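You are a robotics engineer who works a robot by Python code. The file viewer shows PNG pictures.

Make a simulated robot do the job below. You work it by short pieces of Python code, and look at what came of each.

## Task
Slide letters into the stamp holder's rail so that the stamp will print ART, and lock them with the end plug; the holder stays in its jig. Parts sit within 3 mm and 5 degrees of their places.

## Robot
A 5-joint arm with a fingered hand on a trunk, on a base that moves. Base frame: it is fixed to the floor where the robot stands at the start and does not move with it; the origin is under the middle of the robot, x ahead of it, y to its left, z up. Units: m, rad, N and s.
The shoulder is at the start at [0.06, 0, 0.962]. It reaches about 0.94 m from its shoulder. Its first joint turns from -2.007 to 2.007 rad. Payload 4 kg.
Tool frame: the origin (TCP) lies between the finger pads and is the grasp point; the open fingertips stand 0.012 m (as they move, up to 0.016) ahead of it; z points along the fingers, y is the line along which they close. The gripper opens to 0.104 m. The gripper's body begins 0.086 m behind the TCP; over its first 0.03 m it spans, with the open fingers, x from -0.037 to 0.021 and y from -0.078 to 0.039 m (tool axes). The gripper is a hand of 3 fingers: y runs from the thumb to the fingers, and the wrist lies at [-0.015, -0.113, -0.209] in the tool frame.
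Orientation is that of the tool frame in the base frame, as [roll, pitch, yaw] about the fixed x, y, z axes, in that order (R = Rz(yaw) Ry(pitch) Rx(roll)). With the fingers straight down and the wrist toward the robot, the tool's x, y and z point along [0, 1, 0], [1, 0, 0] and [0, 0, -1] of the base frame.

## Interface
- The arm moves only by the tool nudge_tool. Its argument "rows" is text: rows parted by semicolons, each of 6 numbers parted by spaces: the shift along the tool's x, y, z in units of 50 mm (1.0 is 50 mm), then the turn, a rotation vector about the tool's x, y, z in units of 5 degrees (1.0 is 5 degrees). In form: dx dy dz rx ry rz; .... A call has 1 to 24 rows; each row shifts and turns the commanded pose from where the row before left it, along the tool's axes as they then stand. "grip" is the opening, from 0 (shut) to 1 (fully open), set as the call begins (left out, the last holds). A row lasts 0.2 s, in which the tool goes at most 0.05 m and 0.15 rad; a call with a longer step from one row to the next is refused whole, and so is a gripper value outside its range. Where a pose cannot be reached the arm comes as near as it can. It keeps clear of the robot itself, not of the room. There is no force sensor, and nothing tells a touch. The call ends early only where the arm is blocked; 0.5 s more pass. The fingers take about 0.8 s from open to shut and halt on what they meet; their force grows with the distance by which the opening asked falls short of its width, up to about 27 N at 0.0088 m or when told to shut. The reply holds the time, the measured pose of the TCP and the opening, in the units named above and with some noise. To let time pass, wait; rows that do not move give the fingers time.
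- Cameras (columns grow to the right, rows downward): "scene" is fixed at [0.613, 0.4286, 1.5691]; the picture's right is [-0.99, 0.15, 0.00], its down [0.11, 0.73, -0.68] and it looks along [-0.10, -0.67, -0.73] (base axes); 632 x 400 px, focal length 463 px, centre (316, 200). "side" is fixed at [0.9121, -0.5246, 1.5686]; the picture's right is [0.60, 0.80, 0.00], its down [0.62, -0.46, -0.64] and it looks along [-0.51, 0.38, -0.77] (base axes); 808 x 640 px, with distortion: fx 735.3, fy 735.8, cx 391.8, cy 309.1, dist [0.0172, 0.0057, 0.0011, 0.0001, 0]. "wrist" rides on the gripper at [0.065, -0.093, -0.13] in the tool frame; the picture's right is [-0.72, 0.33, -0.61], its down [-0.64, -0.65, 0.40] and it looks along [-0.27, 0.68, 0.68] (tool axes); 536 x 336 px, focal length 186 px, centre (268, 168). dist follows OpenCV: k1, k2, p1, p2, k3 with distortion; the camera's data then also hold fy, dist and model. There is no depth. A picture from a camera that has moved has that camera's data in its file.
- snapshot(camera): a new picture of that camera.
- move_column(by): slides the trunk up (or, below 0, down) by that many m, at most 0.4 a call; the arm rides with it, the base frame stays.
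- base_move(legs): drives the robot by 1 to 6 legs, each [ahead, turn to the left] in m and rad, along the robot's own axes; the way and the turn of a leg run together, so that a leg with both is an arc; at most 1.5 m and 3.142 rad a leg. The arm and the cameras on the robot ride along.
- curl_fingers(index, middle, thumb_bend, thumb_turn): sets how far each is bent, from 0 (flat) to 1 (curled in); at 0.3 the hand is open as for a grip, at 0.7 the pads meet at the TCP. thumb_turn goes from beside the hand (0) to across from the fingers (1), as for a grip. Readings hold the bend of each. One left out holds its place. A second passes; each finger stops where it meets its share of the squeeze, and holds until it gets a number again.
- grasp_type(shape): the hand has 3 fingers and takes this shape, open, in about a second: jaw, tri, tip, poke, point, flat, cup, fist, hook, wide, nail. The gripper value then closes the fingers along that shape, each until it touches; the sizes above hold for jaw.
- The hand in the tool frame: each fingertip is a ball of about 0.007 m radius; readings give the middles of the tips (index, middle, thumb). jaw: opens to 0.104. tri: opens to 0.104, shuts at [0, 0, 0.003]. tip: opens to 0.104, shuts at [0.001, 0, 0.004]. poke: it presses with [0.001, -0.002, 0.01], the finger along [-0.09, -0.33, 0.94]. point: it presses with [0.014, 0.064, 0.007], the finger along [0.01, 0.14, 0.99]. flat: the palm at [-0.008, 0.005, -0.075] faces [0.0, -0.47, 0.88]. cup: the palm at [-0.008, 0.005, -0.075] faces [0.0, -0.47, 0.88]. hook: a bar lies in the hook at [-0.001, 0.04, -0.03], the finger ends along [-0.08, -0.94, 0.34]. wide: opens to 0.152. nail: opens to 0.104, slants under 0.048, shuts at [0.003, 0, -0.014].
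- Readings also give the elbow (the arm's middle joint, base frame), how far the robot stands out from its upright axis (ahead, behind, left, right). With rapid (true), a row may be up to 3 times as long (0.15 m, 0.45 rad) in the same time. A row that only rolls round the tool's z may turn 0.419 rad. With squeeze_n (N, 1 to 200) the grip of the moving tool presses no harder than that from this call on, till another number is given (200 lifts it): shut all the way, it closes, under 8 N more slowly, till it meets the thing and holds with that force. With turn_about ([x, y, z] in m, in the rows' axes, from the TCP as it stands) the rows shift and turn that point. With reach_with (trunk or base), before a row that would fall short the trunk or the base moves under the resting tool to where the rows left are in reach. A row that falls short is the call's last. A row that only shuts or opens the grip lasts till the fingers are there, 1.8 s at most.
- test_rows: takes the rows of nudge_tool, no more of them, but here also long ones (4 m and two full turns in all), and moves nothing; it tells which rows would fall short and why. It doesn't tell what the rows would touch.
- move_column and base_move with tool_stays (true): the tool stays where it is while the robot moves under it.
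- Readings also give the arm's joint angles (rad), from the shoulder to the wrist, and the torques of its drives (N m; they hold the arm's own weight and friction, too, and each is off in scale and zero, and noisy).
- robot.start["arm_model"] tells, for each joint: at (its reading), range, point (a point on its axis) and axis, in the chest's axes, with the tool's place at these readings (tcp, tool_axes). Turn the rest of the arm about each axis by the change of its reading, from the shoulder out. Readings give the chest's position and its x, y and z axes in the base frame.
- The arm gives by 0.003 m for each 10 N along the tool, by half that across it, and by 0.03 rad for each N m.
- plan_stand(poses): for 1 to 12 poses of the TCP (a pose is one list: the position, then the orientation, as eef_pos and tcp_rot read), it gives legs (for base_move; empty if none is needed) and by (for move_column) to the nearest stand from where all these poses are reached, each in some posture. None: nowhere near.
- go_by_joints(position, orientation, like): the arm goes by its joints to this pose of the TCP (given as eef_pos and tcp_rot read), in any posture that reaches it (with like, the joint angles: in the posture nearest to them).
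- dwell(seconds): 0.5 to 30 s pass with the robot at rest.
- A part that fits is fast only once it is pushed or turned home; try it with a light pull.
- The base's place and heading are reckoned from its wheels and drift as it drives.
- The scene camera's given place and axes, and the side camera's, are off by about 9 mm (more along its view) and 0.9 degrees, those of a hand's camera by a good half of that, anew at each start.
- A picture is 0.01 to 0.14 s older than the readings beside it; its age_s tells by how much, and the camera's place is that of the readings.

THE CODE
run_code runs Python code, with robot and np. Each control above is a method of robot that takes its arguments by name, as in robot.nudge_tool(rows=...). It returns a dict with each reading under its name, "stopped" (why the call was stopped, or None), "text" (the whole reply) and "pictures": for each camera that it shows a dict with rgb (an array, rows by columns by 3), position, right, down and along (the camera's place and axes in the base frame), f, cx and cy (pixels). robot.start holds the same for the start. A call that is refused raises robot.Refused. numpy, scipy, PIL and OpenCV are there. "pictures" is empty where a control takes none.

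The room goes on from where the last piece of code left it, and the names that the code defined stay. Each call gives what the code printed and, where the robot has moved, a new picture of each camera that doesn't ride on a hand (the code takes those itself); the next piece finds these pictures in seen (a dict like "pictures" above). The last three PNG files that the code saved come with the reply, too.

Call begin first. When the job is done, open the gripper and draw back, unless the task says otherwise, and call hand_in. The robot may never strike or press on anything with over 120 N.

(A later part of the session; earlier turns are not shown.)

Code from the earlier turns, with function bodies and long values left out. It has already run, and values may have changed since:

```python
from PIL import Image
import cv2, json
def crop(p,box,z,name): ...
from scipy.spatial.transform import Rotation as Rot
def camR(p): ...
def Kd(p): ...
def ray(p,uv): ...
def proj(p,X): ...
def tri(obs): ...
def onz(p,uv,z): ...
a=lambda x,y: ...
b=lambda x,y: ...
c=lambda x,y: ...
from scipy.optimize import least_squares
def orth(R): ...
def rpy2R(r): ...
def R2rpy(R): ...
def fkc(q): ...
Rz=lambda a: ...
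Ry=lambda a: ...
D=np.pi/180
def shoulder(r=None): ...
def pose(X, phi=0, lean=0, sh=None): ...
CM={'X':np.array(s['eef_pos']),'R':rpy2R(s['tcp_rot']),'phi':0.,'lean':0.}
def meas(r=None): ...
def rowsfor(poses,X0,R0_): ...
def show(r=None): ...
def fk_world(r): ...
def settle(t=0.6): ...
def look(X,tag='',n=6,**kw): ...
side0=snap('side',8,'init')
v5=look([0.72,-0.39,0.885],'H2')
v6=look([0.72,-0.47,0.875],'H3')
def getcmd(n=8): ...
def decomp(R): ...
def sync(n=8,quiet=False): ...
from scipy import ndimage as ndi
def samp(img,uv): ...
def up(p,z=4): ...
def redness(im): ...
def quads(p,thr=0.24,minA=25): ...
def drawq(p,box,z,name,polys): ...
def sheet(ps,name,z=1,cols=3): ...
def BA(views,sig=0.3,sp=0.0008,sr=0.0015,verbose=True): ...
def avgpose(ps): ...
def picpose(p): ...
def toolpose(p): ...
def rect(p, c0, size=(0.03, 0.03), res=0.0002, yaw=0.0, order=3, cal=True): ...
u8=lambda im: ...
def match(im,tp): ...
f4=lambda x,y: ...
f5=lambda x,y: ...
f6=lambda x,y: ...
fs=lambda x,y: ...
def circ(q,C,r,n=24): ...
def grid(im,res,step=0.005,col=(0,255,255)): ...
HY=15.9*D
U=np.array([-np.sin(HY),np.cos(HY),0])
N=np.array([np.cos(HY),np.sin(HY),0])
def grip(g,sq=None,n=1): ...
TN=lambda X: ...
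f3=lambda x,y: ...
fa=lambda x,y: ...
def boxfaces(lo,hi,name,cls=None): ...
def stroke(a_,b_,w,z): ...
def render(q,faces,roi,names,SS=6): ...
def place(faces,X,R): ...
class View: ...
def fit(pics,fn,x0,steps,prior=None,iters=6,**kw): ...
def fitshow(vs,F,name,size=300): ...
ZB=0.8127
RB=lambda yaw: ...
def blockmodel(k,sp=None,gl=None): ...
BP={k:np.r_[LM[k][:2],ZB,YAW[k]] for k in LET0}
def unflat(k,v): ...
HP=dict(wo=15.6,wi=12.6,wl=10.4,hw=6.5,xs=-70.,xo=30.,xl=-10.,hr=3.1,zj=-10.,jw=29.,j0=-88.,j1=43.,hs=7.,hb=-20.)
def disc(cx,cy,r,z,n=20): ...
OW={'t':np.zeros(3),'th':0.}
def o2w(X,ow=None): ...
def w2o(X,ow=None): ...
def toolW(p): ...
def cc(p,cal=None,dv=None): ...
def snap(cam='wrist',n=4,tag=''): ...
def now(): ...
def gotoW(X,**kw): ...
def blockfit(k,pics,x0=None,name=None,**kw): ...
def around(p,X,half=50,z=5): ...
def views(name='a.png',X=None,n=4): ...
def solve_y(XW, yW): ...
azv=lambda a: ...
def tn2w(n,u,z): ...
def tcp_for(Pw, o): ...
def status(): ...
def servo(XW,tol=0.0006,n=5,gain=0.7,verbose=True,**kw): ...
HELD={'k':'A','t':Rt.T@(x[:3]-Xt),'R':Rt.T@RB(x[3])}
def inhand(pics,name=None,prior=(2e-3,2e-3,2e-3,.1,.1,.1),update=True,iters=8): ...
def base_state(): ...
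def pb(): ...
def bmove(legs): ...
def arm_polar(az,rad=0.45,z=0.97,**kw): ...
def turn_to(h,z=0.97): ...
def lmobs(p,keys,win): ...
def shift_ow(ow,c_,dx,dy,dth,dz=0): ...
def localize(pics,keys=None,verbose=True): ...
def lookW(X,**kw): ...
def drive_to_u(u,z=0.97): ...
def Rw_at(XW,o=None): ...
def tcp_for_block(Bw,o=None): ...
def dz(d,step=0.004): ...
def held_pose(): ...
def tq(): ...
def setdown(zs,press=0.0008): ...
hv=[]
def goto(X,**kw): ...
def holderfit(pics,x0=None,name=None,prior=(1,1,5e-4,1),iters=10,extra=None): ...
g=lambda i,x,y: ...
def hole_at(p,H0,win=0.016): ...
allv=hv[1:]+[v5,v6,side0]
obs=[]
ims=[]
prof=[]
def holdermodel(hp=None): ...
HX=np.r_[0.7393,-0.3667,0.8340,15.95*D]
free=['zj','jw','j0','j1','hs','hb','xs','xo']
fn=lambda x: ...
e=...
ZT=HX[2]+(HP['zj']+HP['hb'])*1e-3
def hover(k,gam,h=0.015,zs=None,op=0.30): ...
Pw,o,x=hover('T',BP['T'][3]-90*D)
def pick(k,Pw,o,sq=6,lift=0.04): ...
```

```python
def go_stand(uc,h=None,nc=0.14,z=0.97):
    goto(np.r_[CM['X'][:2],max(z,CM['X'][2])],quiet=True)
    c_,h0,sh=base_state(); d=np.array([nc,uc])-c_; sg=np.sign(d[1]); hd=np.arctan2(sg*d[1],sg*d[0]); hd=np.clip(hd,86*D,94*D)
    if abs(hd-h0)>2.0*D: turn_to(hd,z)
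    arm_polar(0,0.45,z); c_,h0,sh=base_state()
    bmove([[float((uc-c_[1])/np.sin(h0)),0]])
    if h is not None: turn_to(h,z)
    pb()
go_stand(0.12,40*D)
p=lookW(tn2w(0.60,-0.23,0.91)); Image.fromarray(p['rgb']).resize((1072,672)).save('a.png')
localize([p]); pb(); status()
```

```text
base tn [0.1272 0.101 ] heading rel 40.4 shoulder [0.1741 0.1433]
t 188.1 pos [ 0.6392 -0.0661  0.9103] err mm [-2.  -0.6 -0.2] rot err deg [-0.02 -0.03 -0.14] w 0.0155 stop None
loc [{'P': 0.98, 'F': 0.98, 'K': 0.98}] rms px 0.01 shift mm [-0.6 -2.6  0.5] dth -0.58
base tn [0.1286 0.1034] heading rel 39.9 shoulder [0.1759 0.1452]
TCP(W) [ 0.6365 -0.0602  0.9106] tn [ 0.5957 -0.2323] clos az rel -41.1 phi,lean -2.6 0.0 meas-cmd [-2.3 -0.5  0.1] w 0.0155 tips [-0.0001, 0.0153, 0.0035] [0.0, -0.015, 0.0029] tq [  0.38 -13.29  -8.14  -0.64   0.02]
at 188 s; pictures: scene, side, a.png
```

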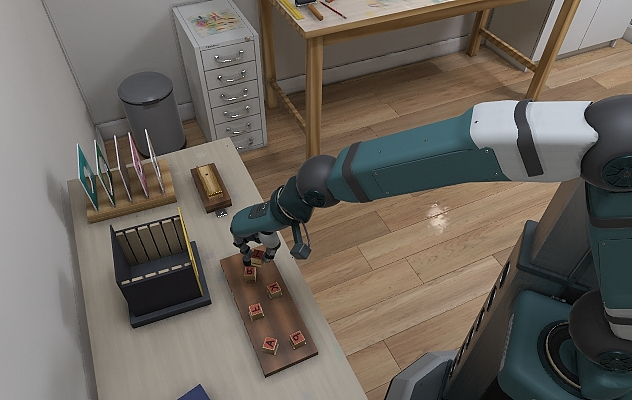

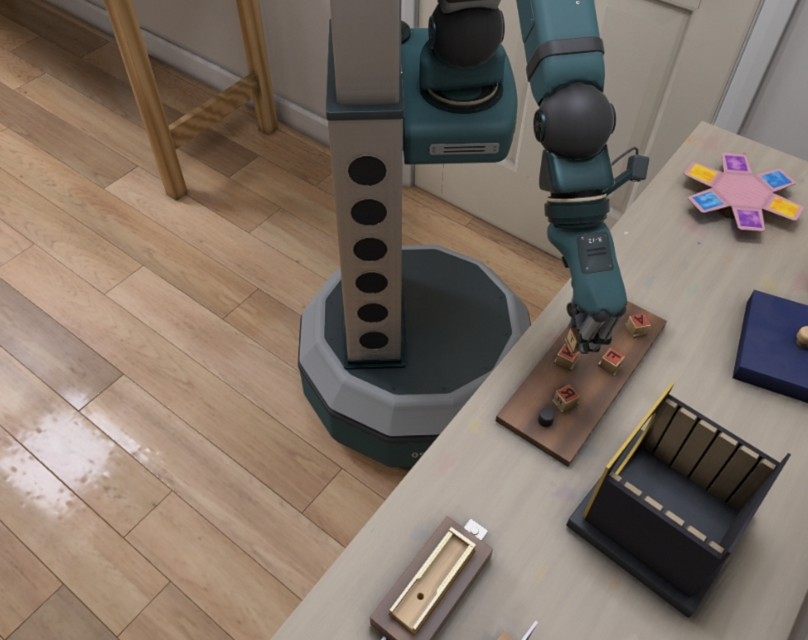

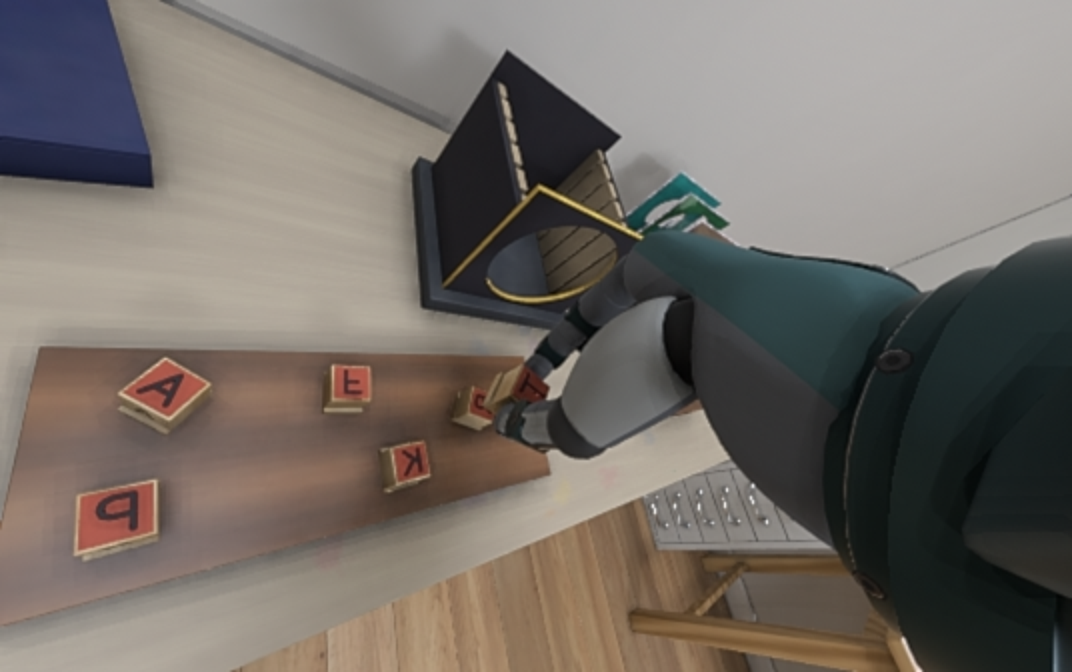

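```python
def put(B):
    k=HELD['k']
    gotoW(np.r_[tcp_for_block(B)[:2],0.895],quiet=True); servo(tcp_for_block(B)+[0,0,.012],tol=0.0015,n=2,step=0.012)
    w,sd,sc=views('c.png'); X,R=inhand([w,sd],update=False); print('block over spot mm',np.round((X-B)*1e3,1))
    setdown(B[2]); Xh,Rh=held_pose(); grip(0.30); settle(); dz(0.035,0.008)
    w,sd,sc=views('a.png',X=B+[0,0,.02]); x,e=blockfit(k,[w,sd],np.r_[Xh[:2],B[2],np.arctan2(Rh[1,1],Rh[0,1])],name='b.png',sz=1e-3); BP[k]=x
    print(k,'stands at',TN(x),'z',round(x[2],4),'up rel',round((x[3]-HY)/D,1),'e',round(e,1),'vs held',np.round((x[:2]-Xh[:2])*1e3,1)); dz(0.03,0.02)
put(tn2w(0.57,-0.39,0.8007))
```

```text
servo [[-1.1, 1.0, 2.0], [0.2, 1.1, -1.0]]
inhand shift mm [ 0.5  -0.8  -0.41] rot deg [ 0.4  4.  -1.8] sd [0.07 0.09 0.09] [0.4 0.5 0.4] e 4.0 | up rel 36.5 tilt(n,u) [ 3.7 -1.5]
block over spot mm [-0.3 -1.7 12.6]
  gap 3.9 [  0.43 -17.99  -8.06  -0.62   0.04]
  gap 2.2 meas-cmd z 0.8 [  0.41 -18.12  -8.05  -0.67   0.03]
  gap -0.1 meas-cmd z 0.5 [  0.39 -18.17  -8.07  -0.66   0.03]
  gap -0.1 meas-cmd z 1.2 [  0.35 -18.03  -8.03  -0.65   0.02]
  gap -0.9 meas-cmd z 1.1 [  0.42 -18.12  -7.9   -0.65   0.04]
T stands at [ 0.5707 -0.3887] z 0.7999 up rel 37.6 e 4.2 vs held [-0.7  1. ]
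at 206 s; pictures: scene, side, c.png, a.png, b.png
```

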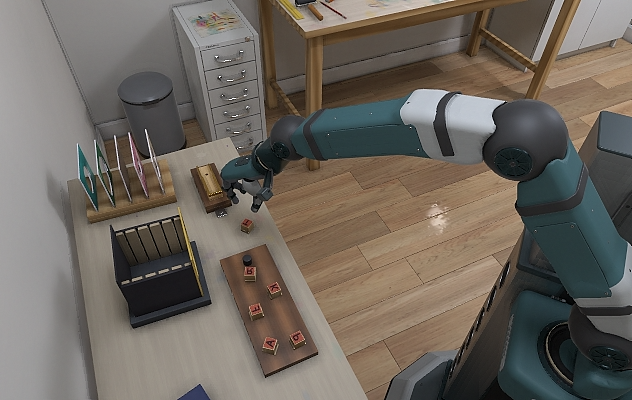

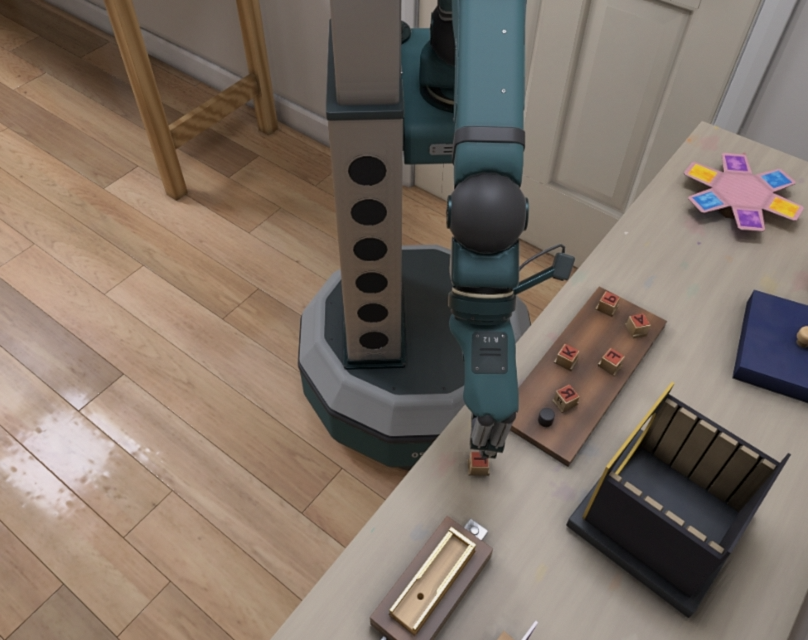

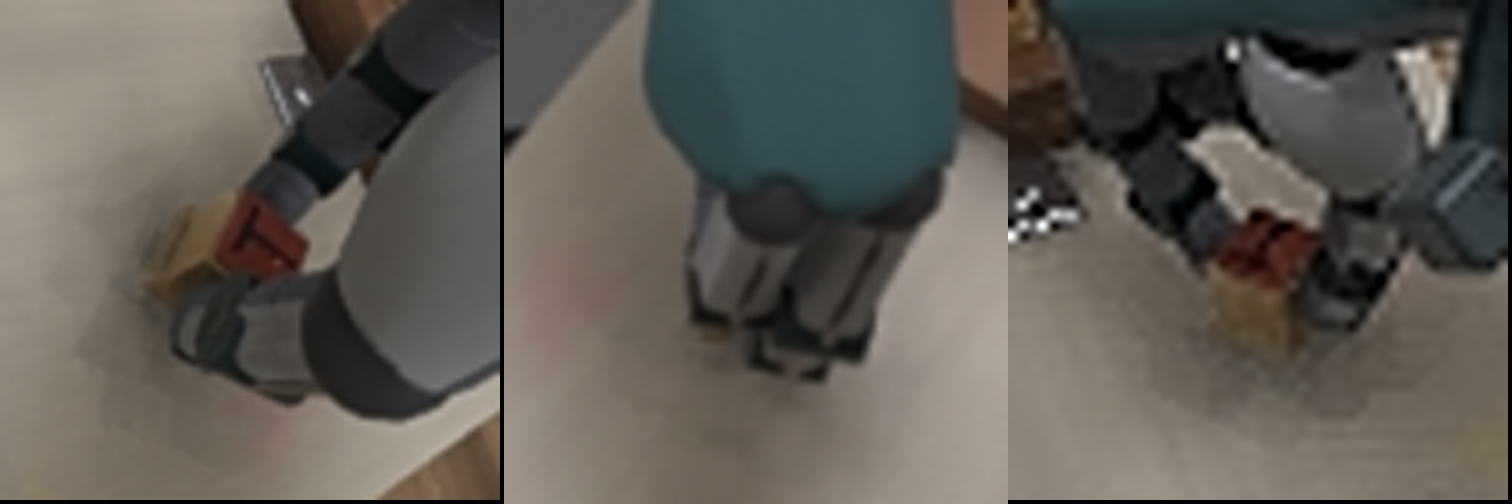

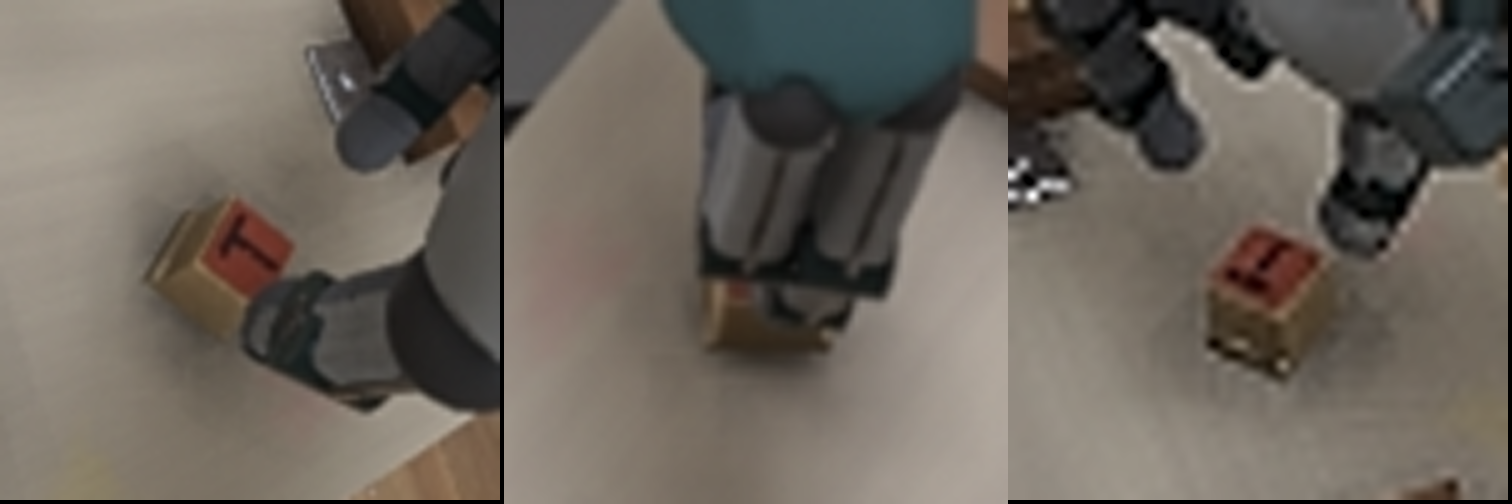

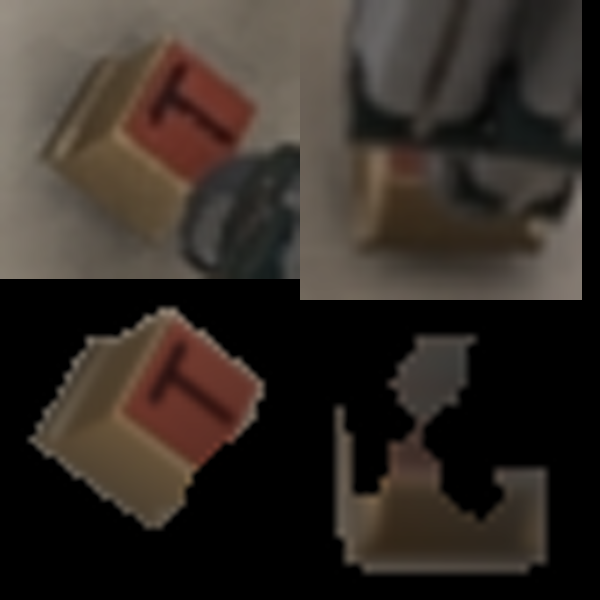

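```python
gotoW(tn2w(0.62,-0.10,0.96),quiet=True,phi=0,lean=0)
bmove([[-0.25,0]])
p=lookW(tn2w(0.60,-0.23,0.91)); localize([p]); pb()
Pw,o,x=hover('R',BP['R'][3]-90*D)
```

```text
t 212.5 pos [ 0.6438 -0.0629  0.912 ] err mm [ 1.3 -0.2  2. ] rot err deg [-0.05  0.04  0.08] w 0.0313 stop None
loc [{'P': 0.99, 'F': 0.99, 'K': 0.98}] rms px 0.08 shift mm [-1.3 -3.4 -0.4] dth -0.14
base tn [-0.0608 -0.0495] heading rel 39.7 shoulder [-0.0139 -0.0124]
TCP(W) [ 0.6566 -0.0812  0.8537] tn [ 0.6093 -0.2579] clos az rel -23.2 phi,lean 0.5 0.0 meas-cmd [0.3 0.7 0.6] w 0.0313 tips [0.0004, 0.0238, 0.004] [0.0002, -0.0239, 0.0025] tq [  0.43 -17.94  -8.33  -0.63   0.04]
R moved mm [ 0.3 -1.4  0.1] deg -0.4 e 5.2
at 215 s; pictures: scene, side, a.png, b.png
```

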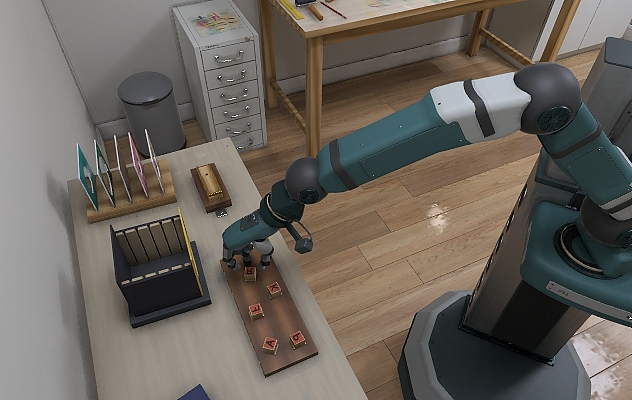

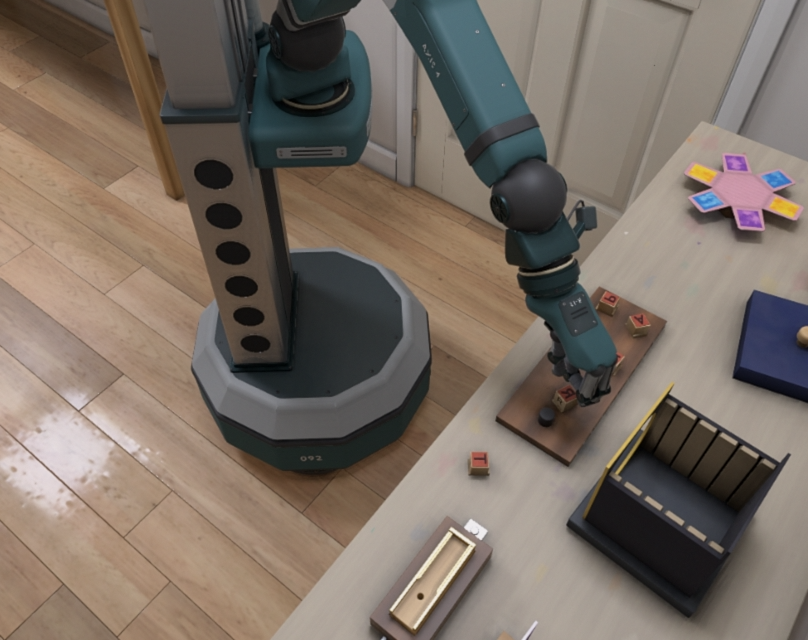

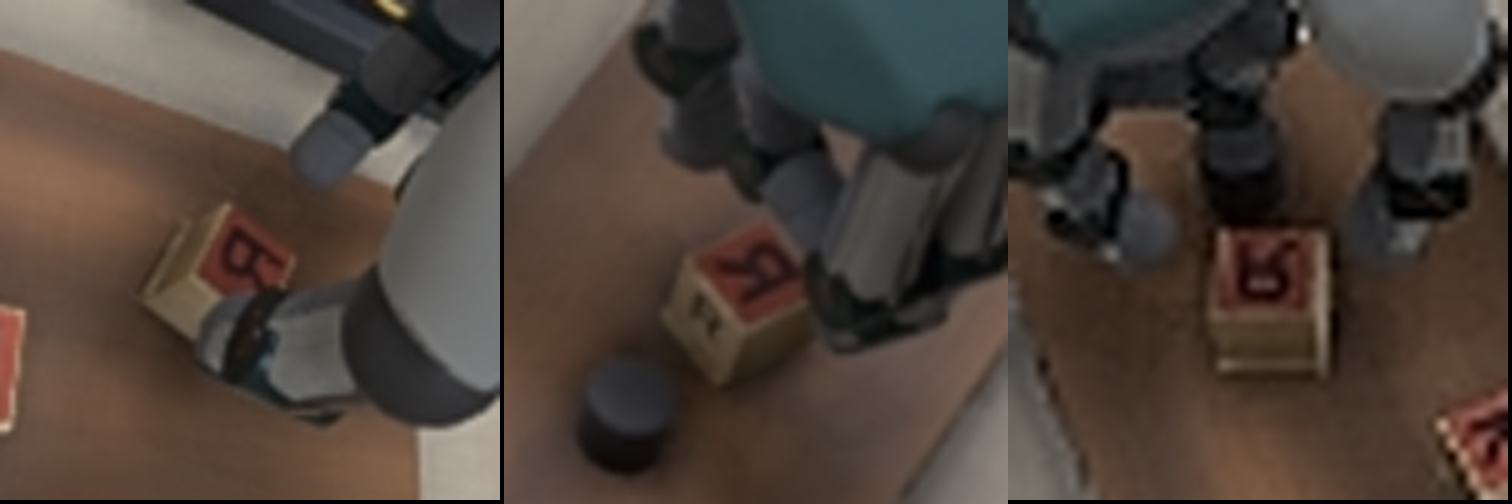

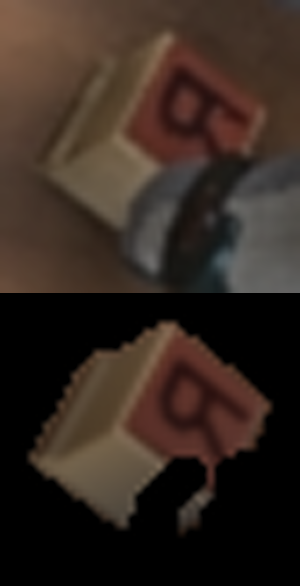

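```python
def View_init(s_,p,faces,occ=True,bgmax=0.75,extra=None):
    s_.p=p;s_.q=cc(p); s_.names=['bg','ign']+sorted({c_ for _,c_ in faces}-{'ign','bg'})
    uv=proj(s_.q,np.vstack([v for v,_ in faces])); H_,W_=p['rgb'].shape[:2]
    s_.roi=(max(0,int(uv[:,0].min())-4),max(0,int(uv[:,1].min())-4),min(W_,int(uv[:,0].max())+6),min(H_,int(uv[:,1].max())+6))
    x0,y0,x1,y1=s_.roi; s_.im=p['img'][y0:y1,x0:x1]
    W=render(s_.q,faces,s_.roi,s_.names); m=(W[...,0]<bgmax)&(W[...,1]<0.05)
    if occ:
        g=cv2.GaussianBlur(s_.im,(0,0),0.5); rb=g[...,0]-g[...,2]; rg=g[...,0]-g[...,1]
        o=((rb<6)&(rg<6))|((rb<14)&(rg<9)&(g[...,0]<150))
        m&=~ndi.binary_dilation(o,iterations=2 if occ==2 else 1)
    if extra is not None: m&=~(extra(s_.q,s_.roi))
    s_.m=m; yy,xx=np.nonzero(m); s_.xy=np.c_[(xx-xx.mean())/max(1,xx.std()),(yy-yy.mean())/max(1,yy.std())]; s_.w=np.ones(m.sum())
View.__init__=View_init
BP['R'][:2]=(BP['R'][:2]+x[:2])/2; Pw[:2]=BP['R'][:2]
if pick('R',Pw,o):
    gotoW(tn2w(0.46,-0.25,0.96),quiet=True) if False else gotoW(tn2w(0.56,-0.22,0.97),quiet=True)
    print(TN(o2w(CM['X'])))
```

```text
servo [[0.6, -0.4, -1.3], [1.0, 0.2, 0.4], [-0.9, -0.1, 0.2], [-0.7, -0.5, -0.2], [-0.7, -0.5, -0.2]]
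before close: off 0.9 e 2.8
TCP(W) [ 0.6572 -0.082   0.8314] tn [ 0.6096 -0.2589] clos az rel -23.3 phi,lean 0.5 0.0 meas-cmd [0.7 1.1 0.9] w 0.0172 tips [0.0001, 0.0138, 0.0043] [0.0002, -0.0165, 0.0028] tq [  0.41 -18.31  -8.17  -0.66   0.03]
held t mm [-0.7 -1.5 18.6] up rel 66.3 e 3.1
inhand shift mm [-0.28  0.54  0.98] rot deg [-1.5 -0.9  1.2] sd [0.06 0.05 0.07] [0.3 0.3 0.2] e 3.7 | up rel 67.5 tilt(n,u) [-0.5  1.7]
TCP(W) [ 0.658  -0.0829  0.8726] tn [ 0.6101 -0.26  ] clos az rel -23.3 phi,lean 0.5 0.0 meas-cmd [1.5 0.2 2.2] w 0.0171 tips [0.0001, 0.0138, 0.0043] [0.0002, -0.0165, 0.0028] tq [  0.41 -17.72  -8.16  -0.65   0.04]
[ 0.56 -0.22]
at 227 s; pictures: scene, side, a.png, b.png
```

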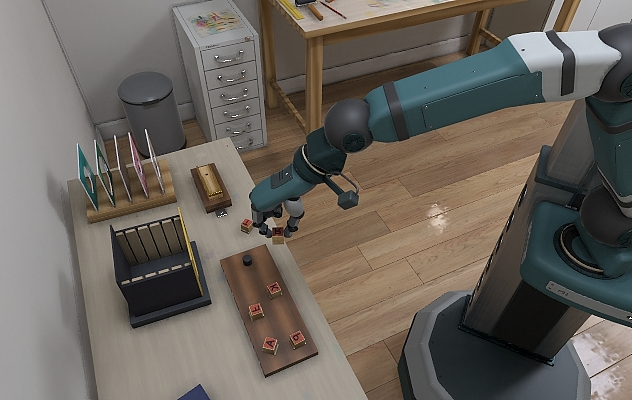

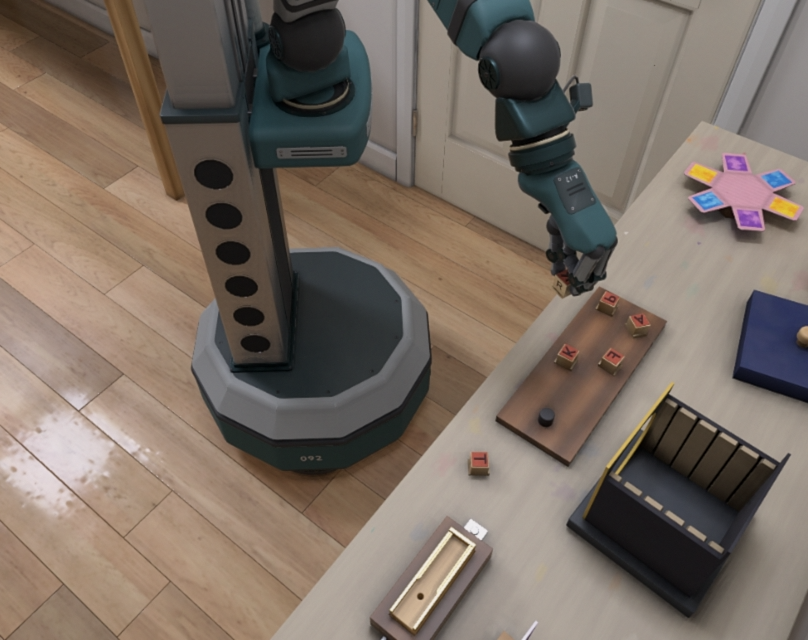

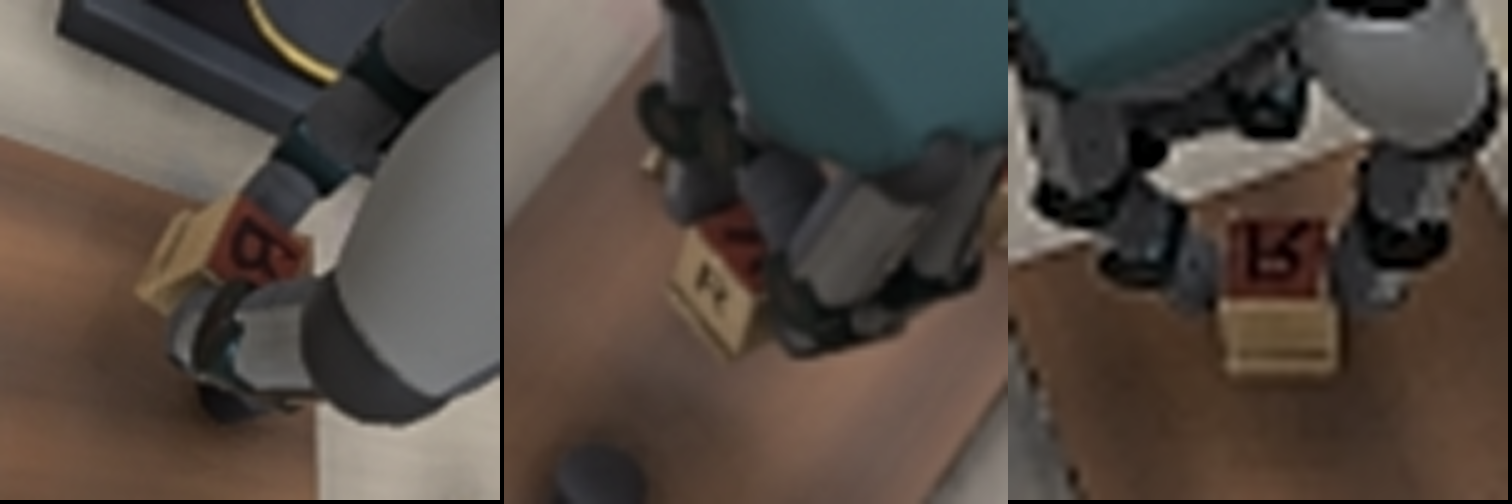

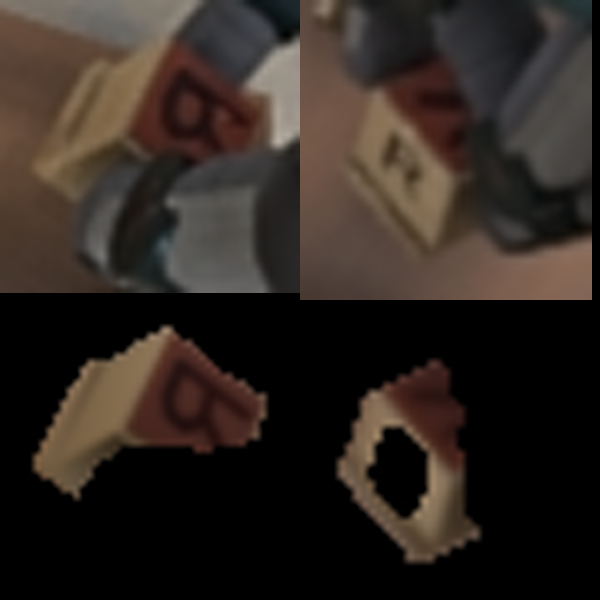

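```python
gotoW(tn2w(0.53,-0.20,1.01),quiet=True)
bmove([[0.26,0]])
gotoW(tn2w(0.60,-0.20,0.98),quiet=True)
p=lookW(tn2w(0.60,-0.23,0.91)); 
if localize([p]):
    pb(); put(tn2w(0.576,-0.252,ZB))
```

```text
t 232.7 pos [ 0.6441 -0.0585  0.9098] err mm [ 0.1  0.7 -0.6] rot err deg [-0.12  0.16  0.19] w 0.0169 stop None
loc [{'P': 0.98, 'F': 0.98, 'K': 0.98}] rms px 0.02 shift mm [0.9 1.6 0.3] dth -0.17
base tn [0.1324 0.1124] heading rel 39.7 shoulder [0.1805 0.148 ]
  servo [[-0.7, 0.0, -0.7]]
inhand shift mm [0.28 0.36 0.49] rot deg [-0.7 -1.2  0.8] sd [0.07 0.11 0.13] [0.4 0.4 0.2] e 3.1 | up rel 43.2 tilt(n,u) [-0.9  1. ]
block over spot mm [ 1.7  0.5 12.9]
  gap 1.6 [  0.35 -14.33  -7.42  -0.63   0.02]
  gap 0.4 meas-cmd z 0.2 [  0.33 -14.31  -7.35  -0.66   0.05]
  gap -0.5 meas-cmd z 0.5 [  0.28 -13.97  -7.1   -0.56   0.02]
R stands at [ 0.5761 -0.2518] z 0.8137 up rel 42.5 e 3.4 vs held [0.  0.3]
at 245 s; pictures: scene, side, c.png, a.png, b.png
```

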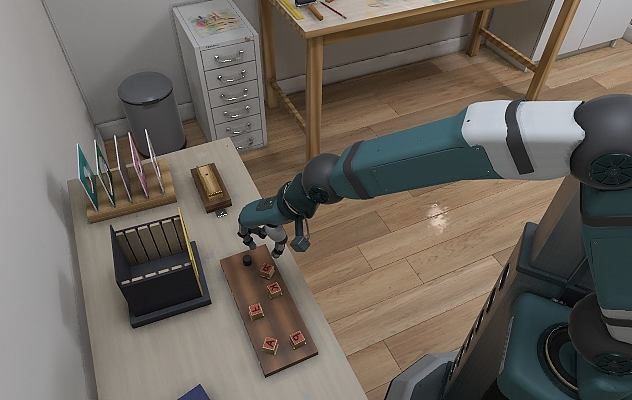

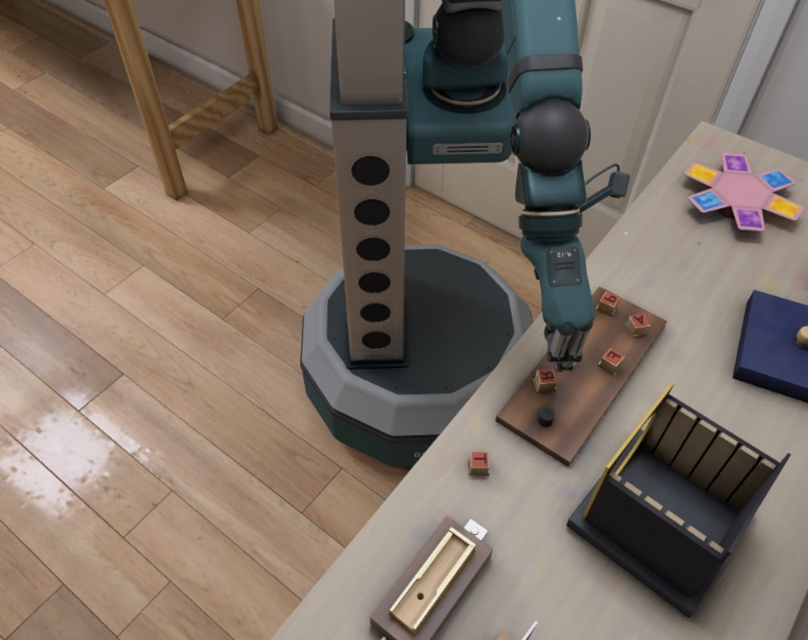

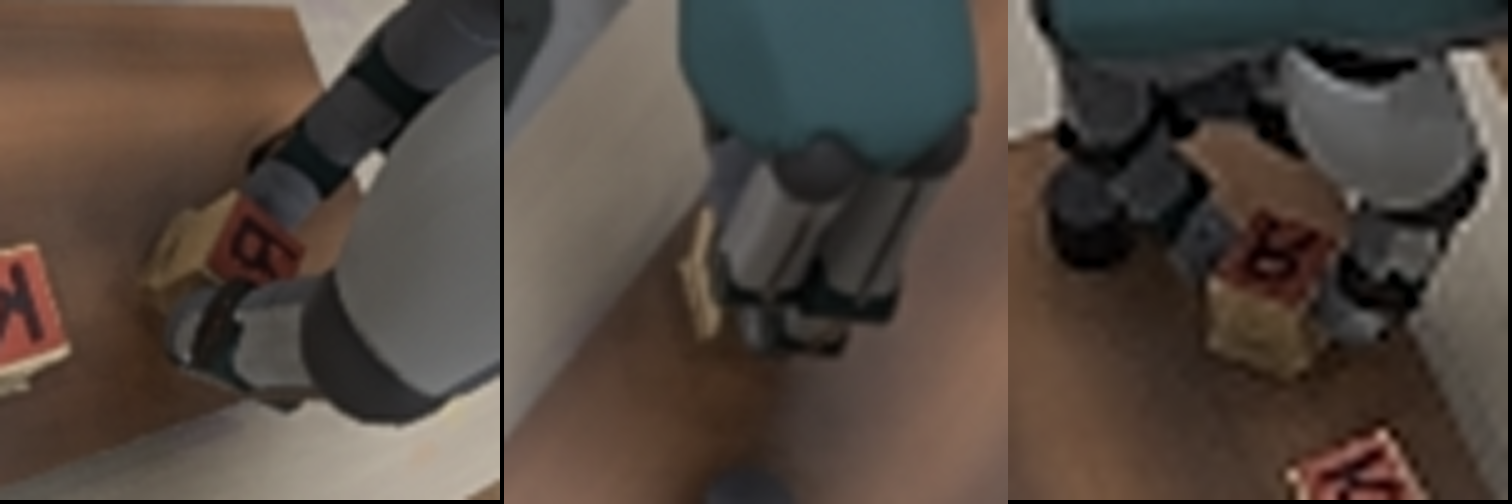

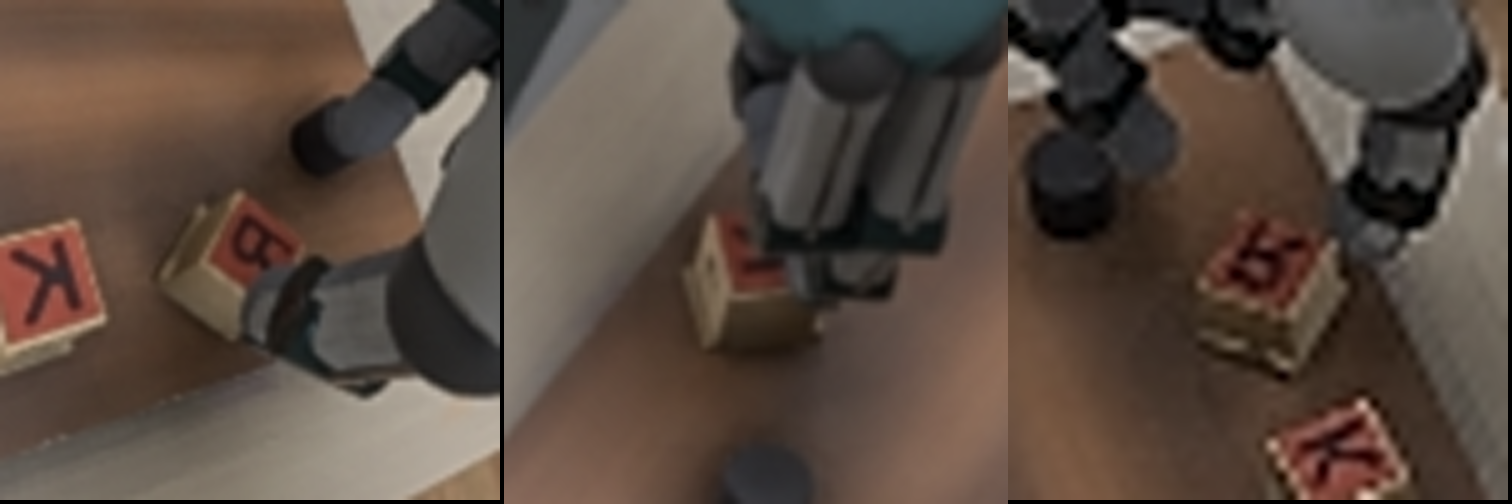

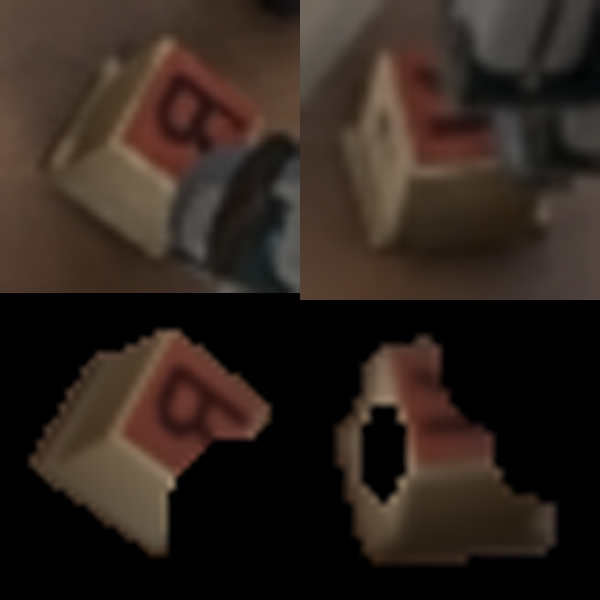

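```python
BP['R'][2]=ZB; BP['T'][2]=0.8005
go_stand(-0.70)
p=lookW(tn2w(0.60,-0.22,0.91),phi=0,lean=0); localize([p]); pb()
gotoW(tn2w(0.57,-0.36,0.91),quiet=True)
Pw,o,x=hover('T',BP['T'][3],h=0.0155)
```

```text
base tn [ 0.1415 -0.6739] heading rel 91.3 shoulder [ 0.1417 -0.6133]
t 262.8 pos [ 0.6391 -0.0503  0.9114] err mm [-1.5  0.7  1.3] rot err deg [ 0.04  0.32 -0.1 ] w 0.0326 stop None
loc [{'P': 0.97, 'F': 0.95, 'K': 0.97}] rms px 0.08 shift mm [ 5.4 -5.1 -0.1] dth 0.03
base tn [ 0.1455 -0.6804] heading rel 91.4 shoulder [ 0.1458 -0.6202]
TCP(W) [ 0.6564 -0.2165  0.8419] tn [ 0.572 -0.388] clos az rel 37.6 phi,lean -12.4 0.7 meas-cmd [1.  0.7 0.6] w 0.0326 tips [-0.0001, 0.023, 0.0035] [-0.0003, -0.0244, 0.0027] tq [  0.37 -11.05  -7.08  -0.63   0.04]
T moved mm [ 0.2  0.3 -0.2] deg -0.3 e 2.7
at 267 s; pictures: scene, side, a.png, b.png
```

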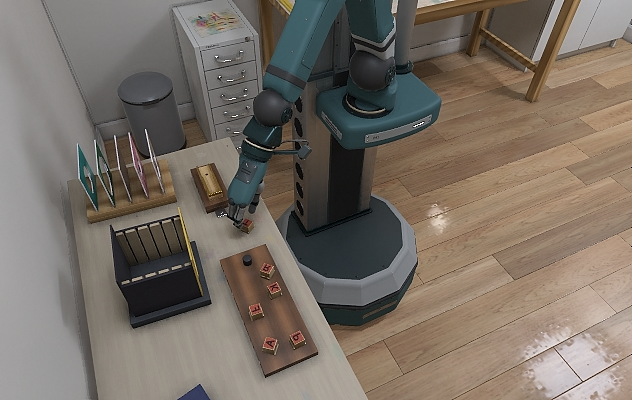

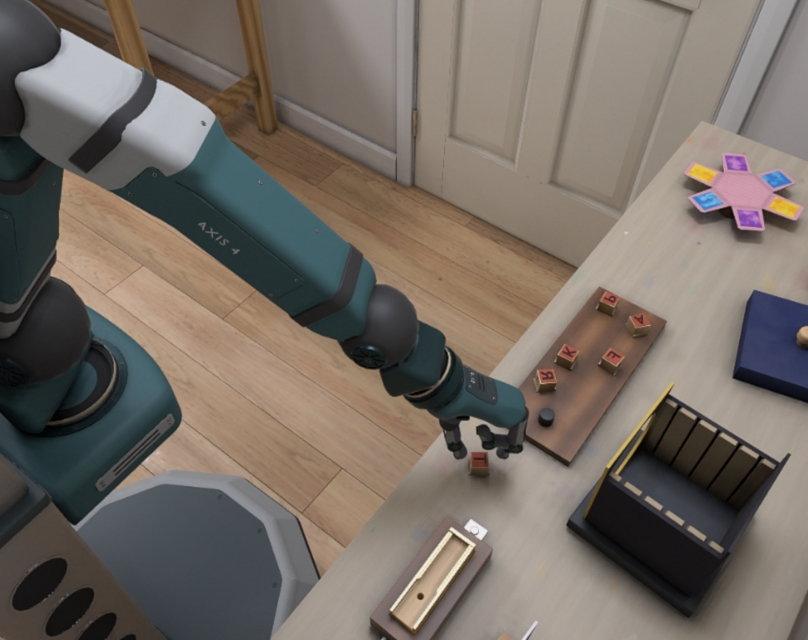

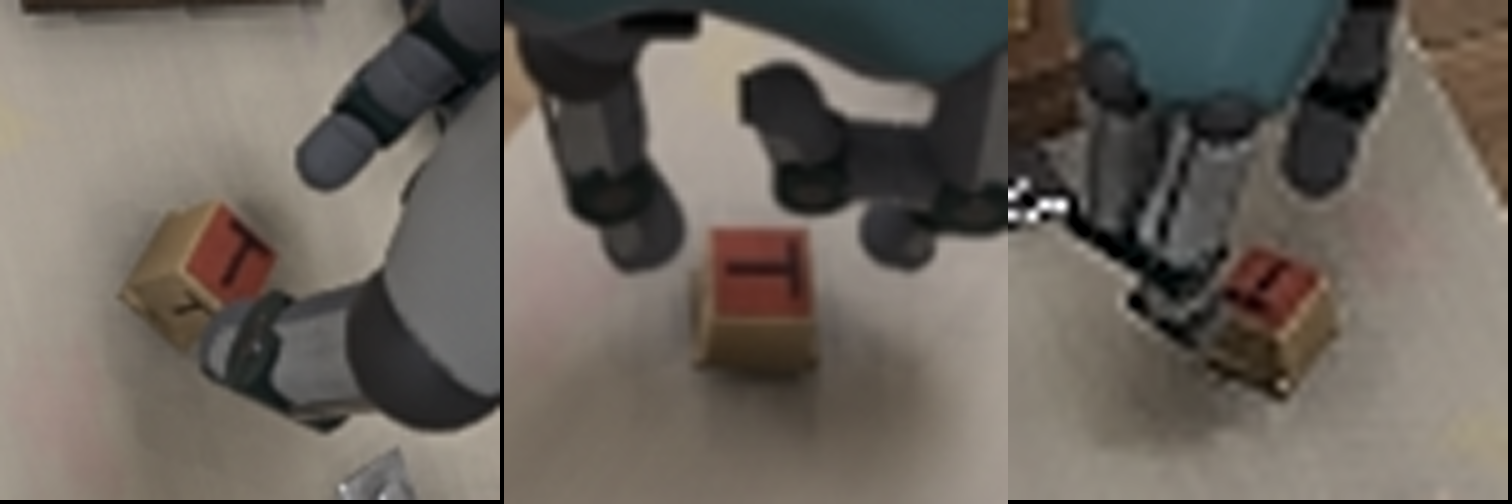

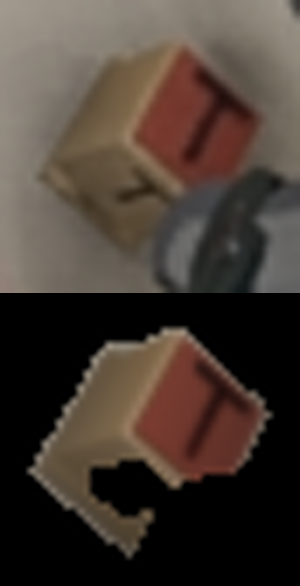

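```python
pick('T',Pw,o,lift=0.07)
```

```text
servo [[0.5, -1.7, -0.1], [-0.3, -0.0, -0.7]]
before close: off 1.0 e 2.4
TCP(W) [ 0.6557 -0.2171  0.82  ] tn [ 0.5711 -0.3884] clos az rel 37.6 phi,lean -12.4 0.7 meas-cmd [-0.   1.2  0.7] w 0.0151 tips [0.0004, 0.0143, 0.004] [0.0001, -0.0169, 0.0032] tq [  0.38 -11.29  -6.64  -0.63   0.03]
held t mm [ 1.4 -1.  19.8] up rel 37.4 e 2.3
inhand shift mm [-0.32  0.32  0.54] rot deg [-0.1  0.8  1.7] sd [0.03 0.03 0.05] [0.2 0.2 0.1] e 3.3 | up rel 39.0 tilt(n,u) [ 0.7 -0.2]
TCP(W) [ 0.6536 -0.2184  0.8902] tn [ 0.5688 -0.3891] clos az rel 37.6 phi,lean -12.4 0.7 meas-cmd [-2.1 -0.   1. ] w 0.0151 tips [0.0004, 0.0143, 0.004] [0.0001, -0.0169, 0.0032] tq [ 0.4  -9.68 -7.67 -0.64  0.04]
at 274 s; pictures: scene, side, a.png, b.png
```

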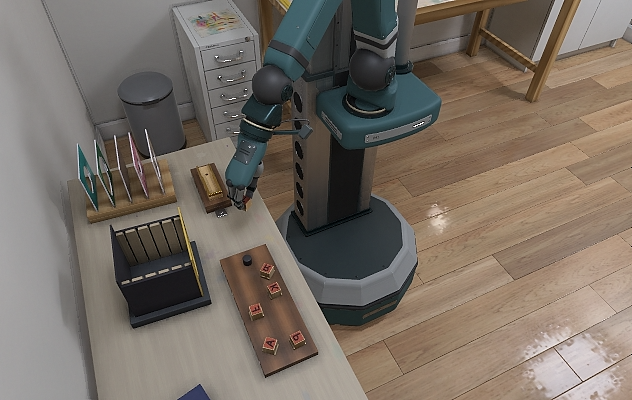

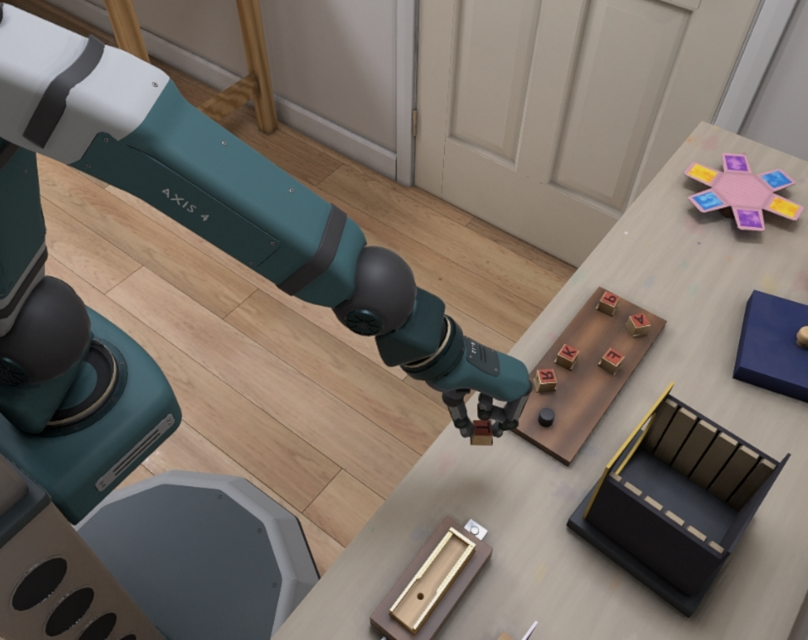

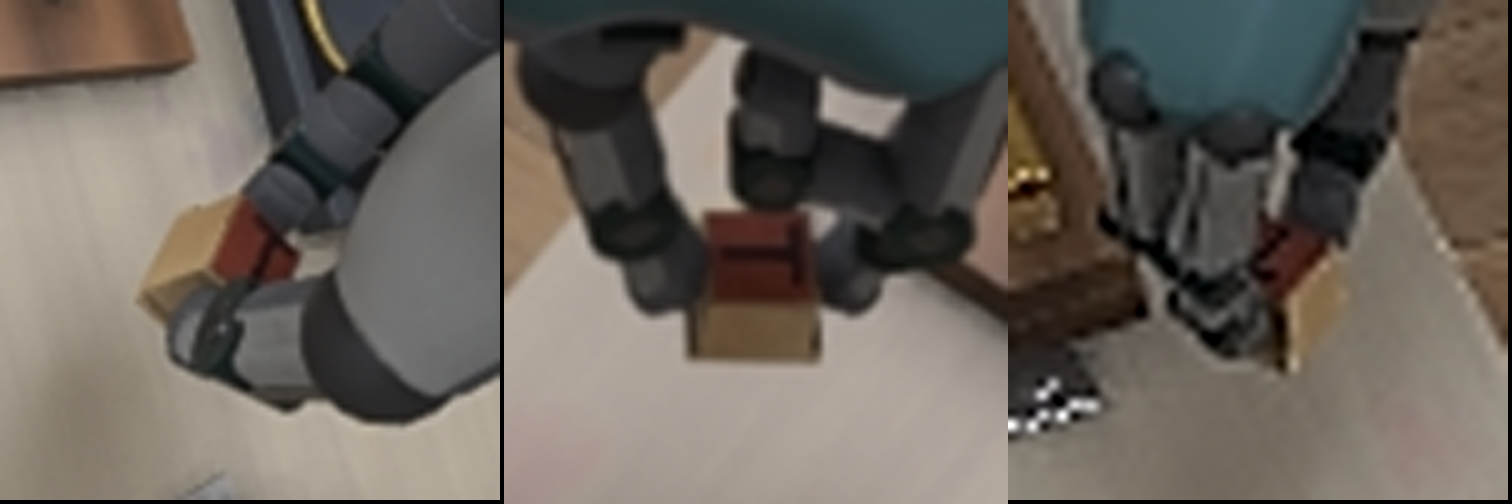

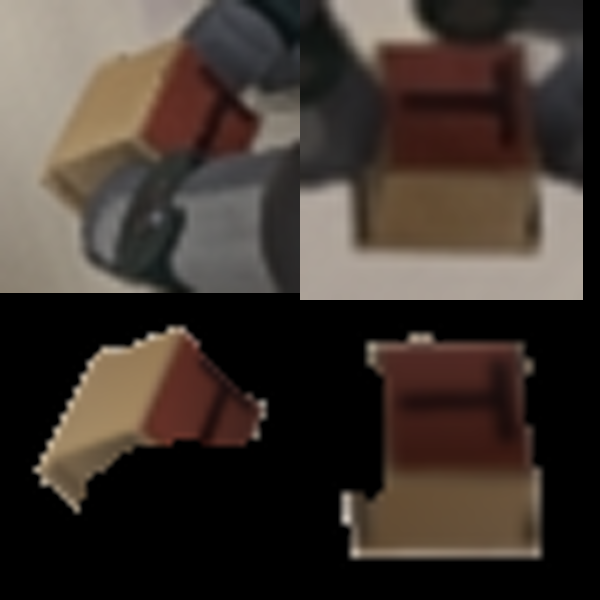

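```python
w,sd,sc=views('c.png',n=8); inhand([w,sd],update=True)
def solve_block(Bw,Rb,wy=3):
    # roll, lean for the wanted block orientation; yaw and sideways level weigh most
    def f(v):
        o=dict(phi=v[0],lean=v[1]); R=Rw_at(tcp_for_block(Bw,o),o)@HELD['R']; e=Rot.from_matrix(R@Rb.T).as_rotvec(); return np.r_[e@N*.3,e@U,e[2]*wy]
    so=least_squares(f,[CM['phi'],CM['lean']]); e=f(so.x); return dict(phi=so.x[0],lean=so.x[1]),np.array([e[0]/.3,e[1],e[2]/wy])/D
def hp(x,y=0,z=0): return HX[:3]+RB(HX[3])@np.array([x,y,z])*1e-3
def inH(X): return RB(HX[3]).T@(np.array(X)-HX[:3])*1e3
def best_u(Bw):
    # shoulder u at which the held block needs no tilt
    sh=o2w(shoulder()); best=None
    for du in np.arange(-0.9,0.9,0.005):
        s2=w2o(sh+du*U); 
        Xt=Bw+[0,0,.018]
        if np.linalg.norm((w2o(Xt)-s2)[:2])>0.75: continue
        so=least_squares(lambda v:Rot.from_matrix(Rz(OW['th'])@pose(w2o(Xt),v[0],v[1],s2)@HELD['R']@RB(HX[3]).T).as_rotvec(),[CM['phi'],CM['lean']])
        if best is None or so.cost<best[0]: best=(so.cost,TN(sh)[1]+du)
    return best[1]
def blockmask(pad=3):
    def ex(q,roi):
        x0,y0,x1,y1=roi; m=np.zeros((y1-y0,x1-x0),np.uint8)
        for k_,X,R in MASKS:
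            uv=proj(q,np.vstack([v for v,_ in place(blockmodel(k_),X,R)]))-[x0,y0]; cv2.fillConvexPoly(m,cv2.convexHull(np.round(uv).astype(np.int32)),1)
        return ndi.binary_dilation(m,iterations=pad)
    return ex
RAIL={}
def setmasks(p=None):
    global MASKS
    MASKS=[(k_,x_[:3],RB(x_[3])) for k_,x_ in RAIL.items()]
    if p is not None and HELD.get('k'): Xt,Rt=toolW(p); MASKS.append((HELD['k'],Xt+Rt@HELD['t'],Rt@HELD['R']))
def loc_holder(p,coarse=True,name=None,apply=True):
    x0=HX.copy(); setmasks(p)
    if coarse:
        ref=rect(hv[3],hp(-20,0,0),(0.11,0.04),0.0004,HX[3]); im=rect(p,hp(-20,0,0),(0.16,0.09),0.0004,HX[3])
        f=lambda a_:((a_[...,1]-a_[...,2])/(a_.sum(2)+60)).astype(np.float32)
        dx,dy,sc=match(f(im),f(ref)); x0[:3]+=0.0004*(-dx*U-dy*N)
    x,e=holderfit([p],x0,name=name,prior=(1,1,3e-4,1),extra=blockmask(),iters=14)
    print('holder seen off by',np.round(inH(x[:3]),2),'deg',round((x[3]-HX[3])/D,2),'e',round(e,1))
    if apply:
        OW.update(shift_ow(p['ow'],x[:3],*(HX[:2]-x[:2]),HX[3]-x[3],0.5*(HX[2]-x[2]))); p['ow']=dict(OW)
    return x
ub=best_u(hp(10)); print(ub)
drive_to_u(ub)
p=lookW(hp(28,15,0)+[0,0,.065]); loc_holder(p,name='b.png'); pb()
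print(solve_block(hp(10),RB(HX[3])))
crop(p,(130,90,350,260),5,'a.png')
```

```text
inhand shift mm [-0.37  0.34  0.62] rot deg [0.3 0.8 1.6] sd [0.04 0.04 0.04] [0.2 0.2 0.1] e 3.3 | up rel 39.0 tilt(n,u) [ 0.6 -0.5]
-0.47013454565022694
base tn [ 0.1497 -0.5353] heading rel 91.5 shoulder [ 0.141  -0.4746]
t 280.9 pos [ 0.7597 -0.39    0.8988] err mm [ 1.2 -1.5 -0.4] rot err deg [-0.01 -0.27 -0.13] w 0.0151 stop None
holder seen off by [ 0.59 -0.22  0.88] deg 0.09 e 4.4
base tn [ 0.1499 -0.534 ] heading rel 91.4 shoulder [ 0.1414 -0.4732]
({'phi': np.float64(-0.22958362664200474), 'lean': np.float64(0.017905701909997778)}, array([ 0.2568, -0.0048,  0.0018]))
at 281 s; pictures: scene, side, c.png, b.png, a.png
```

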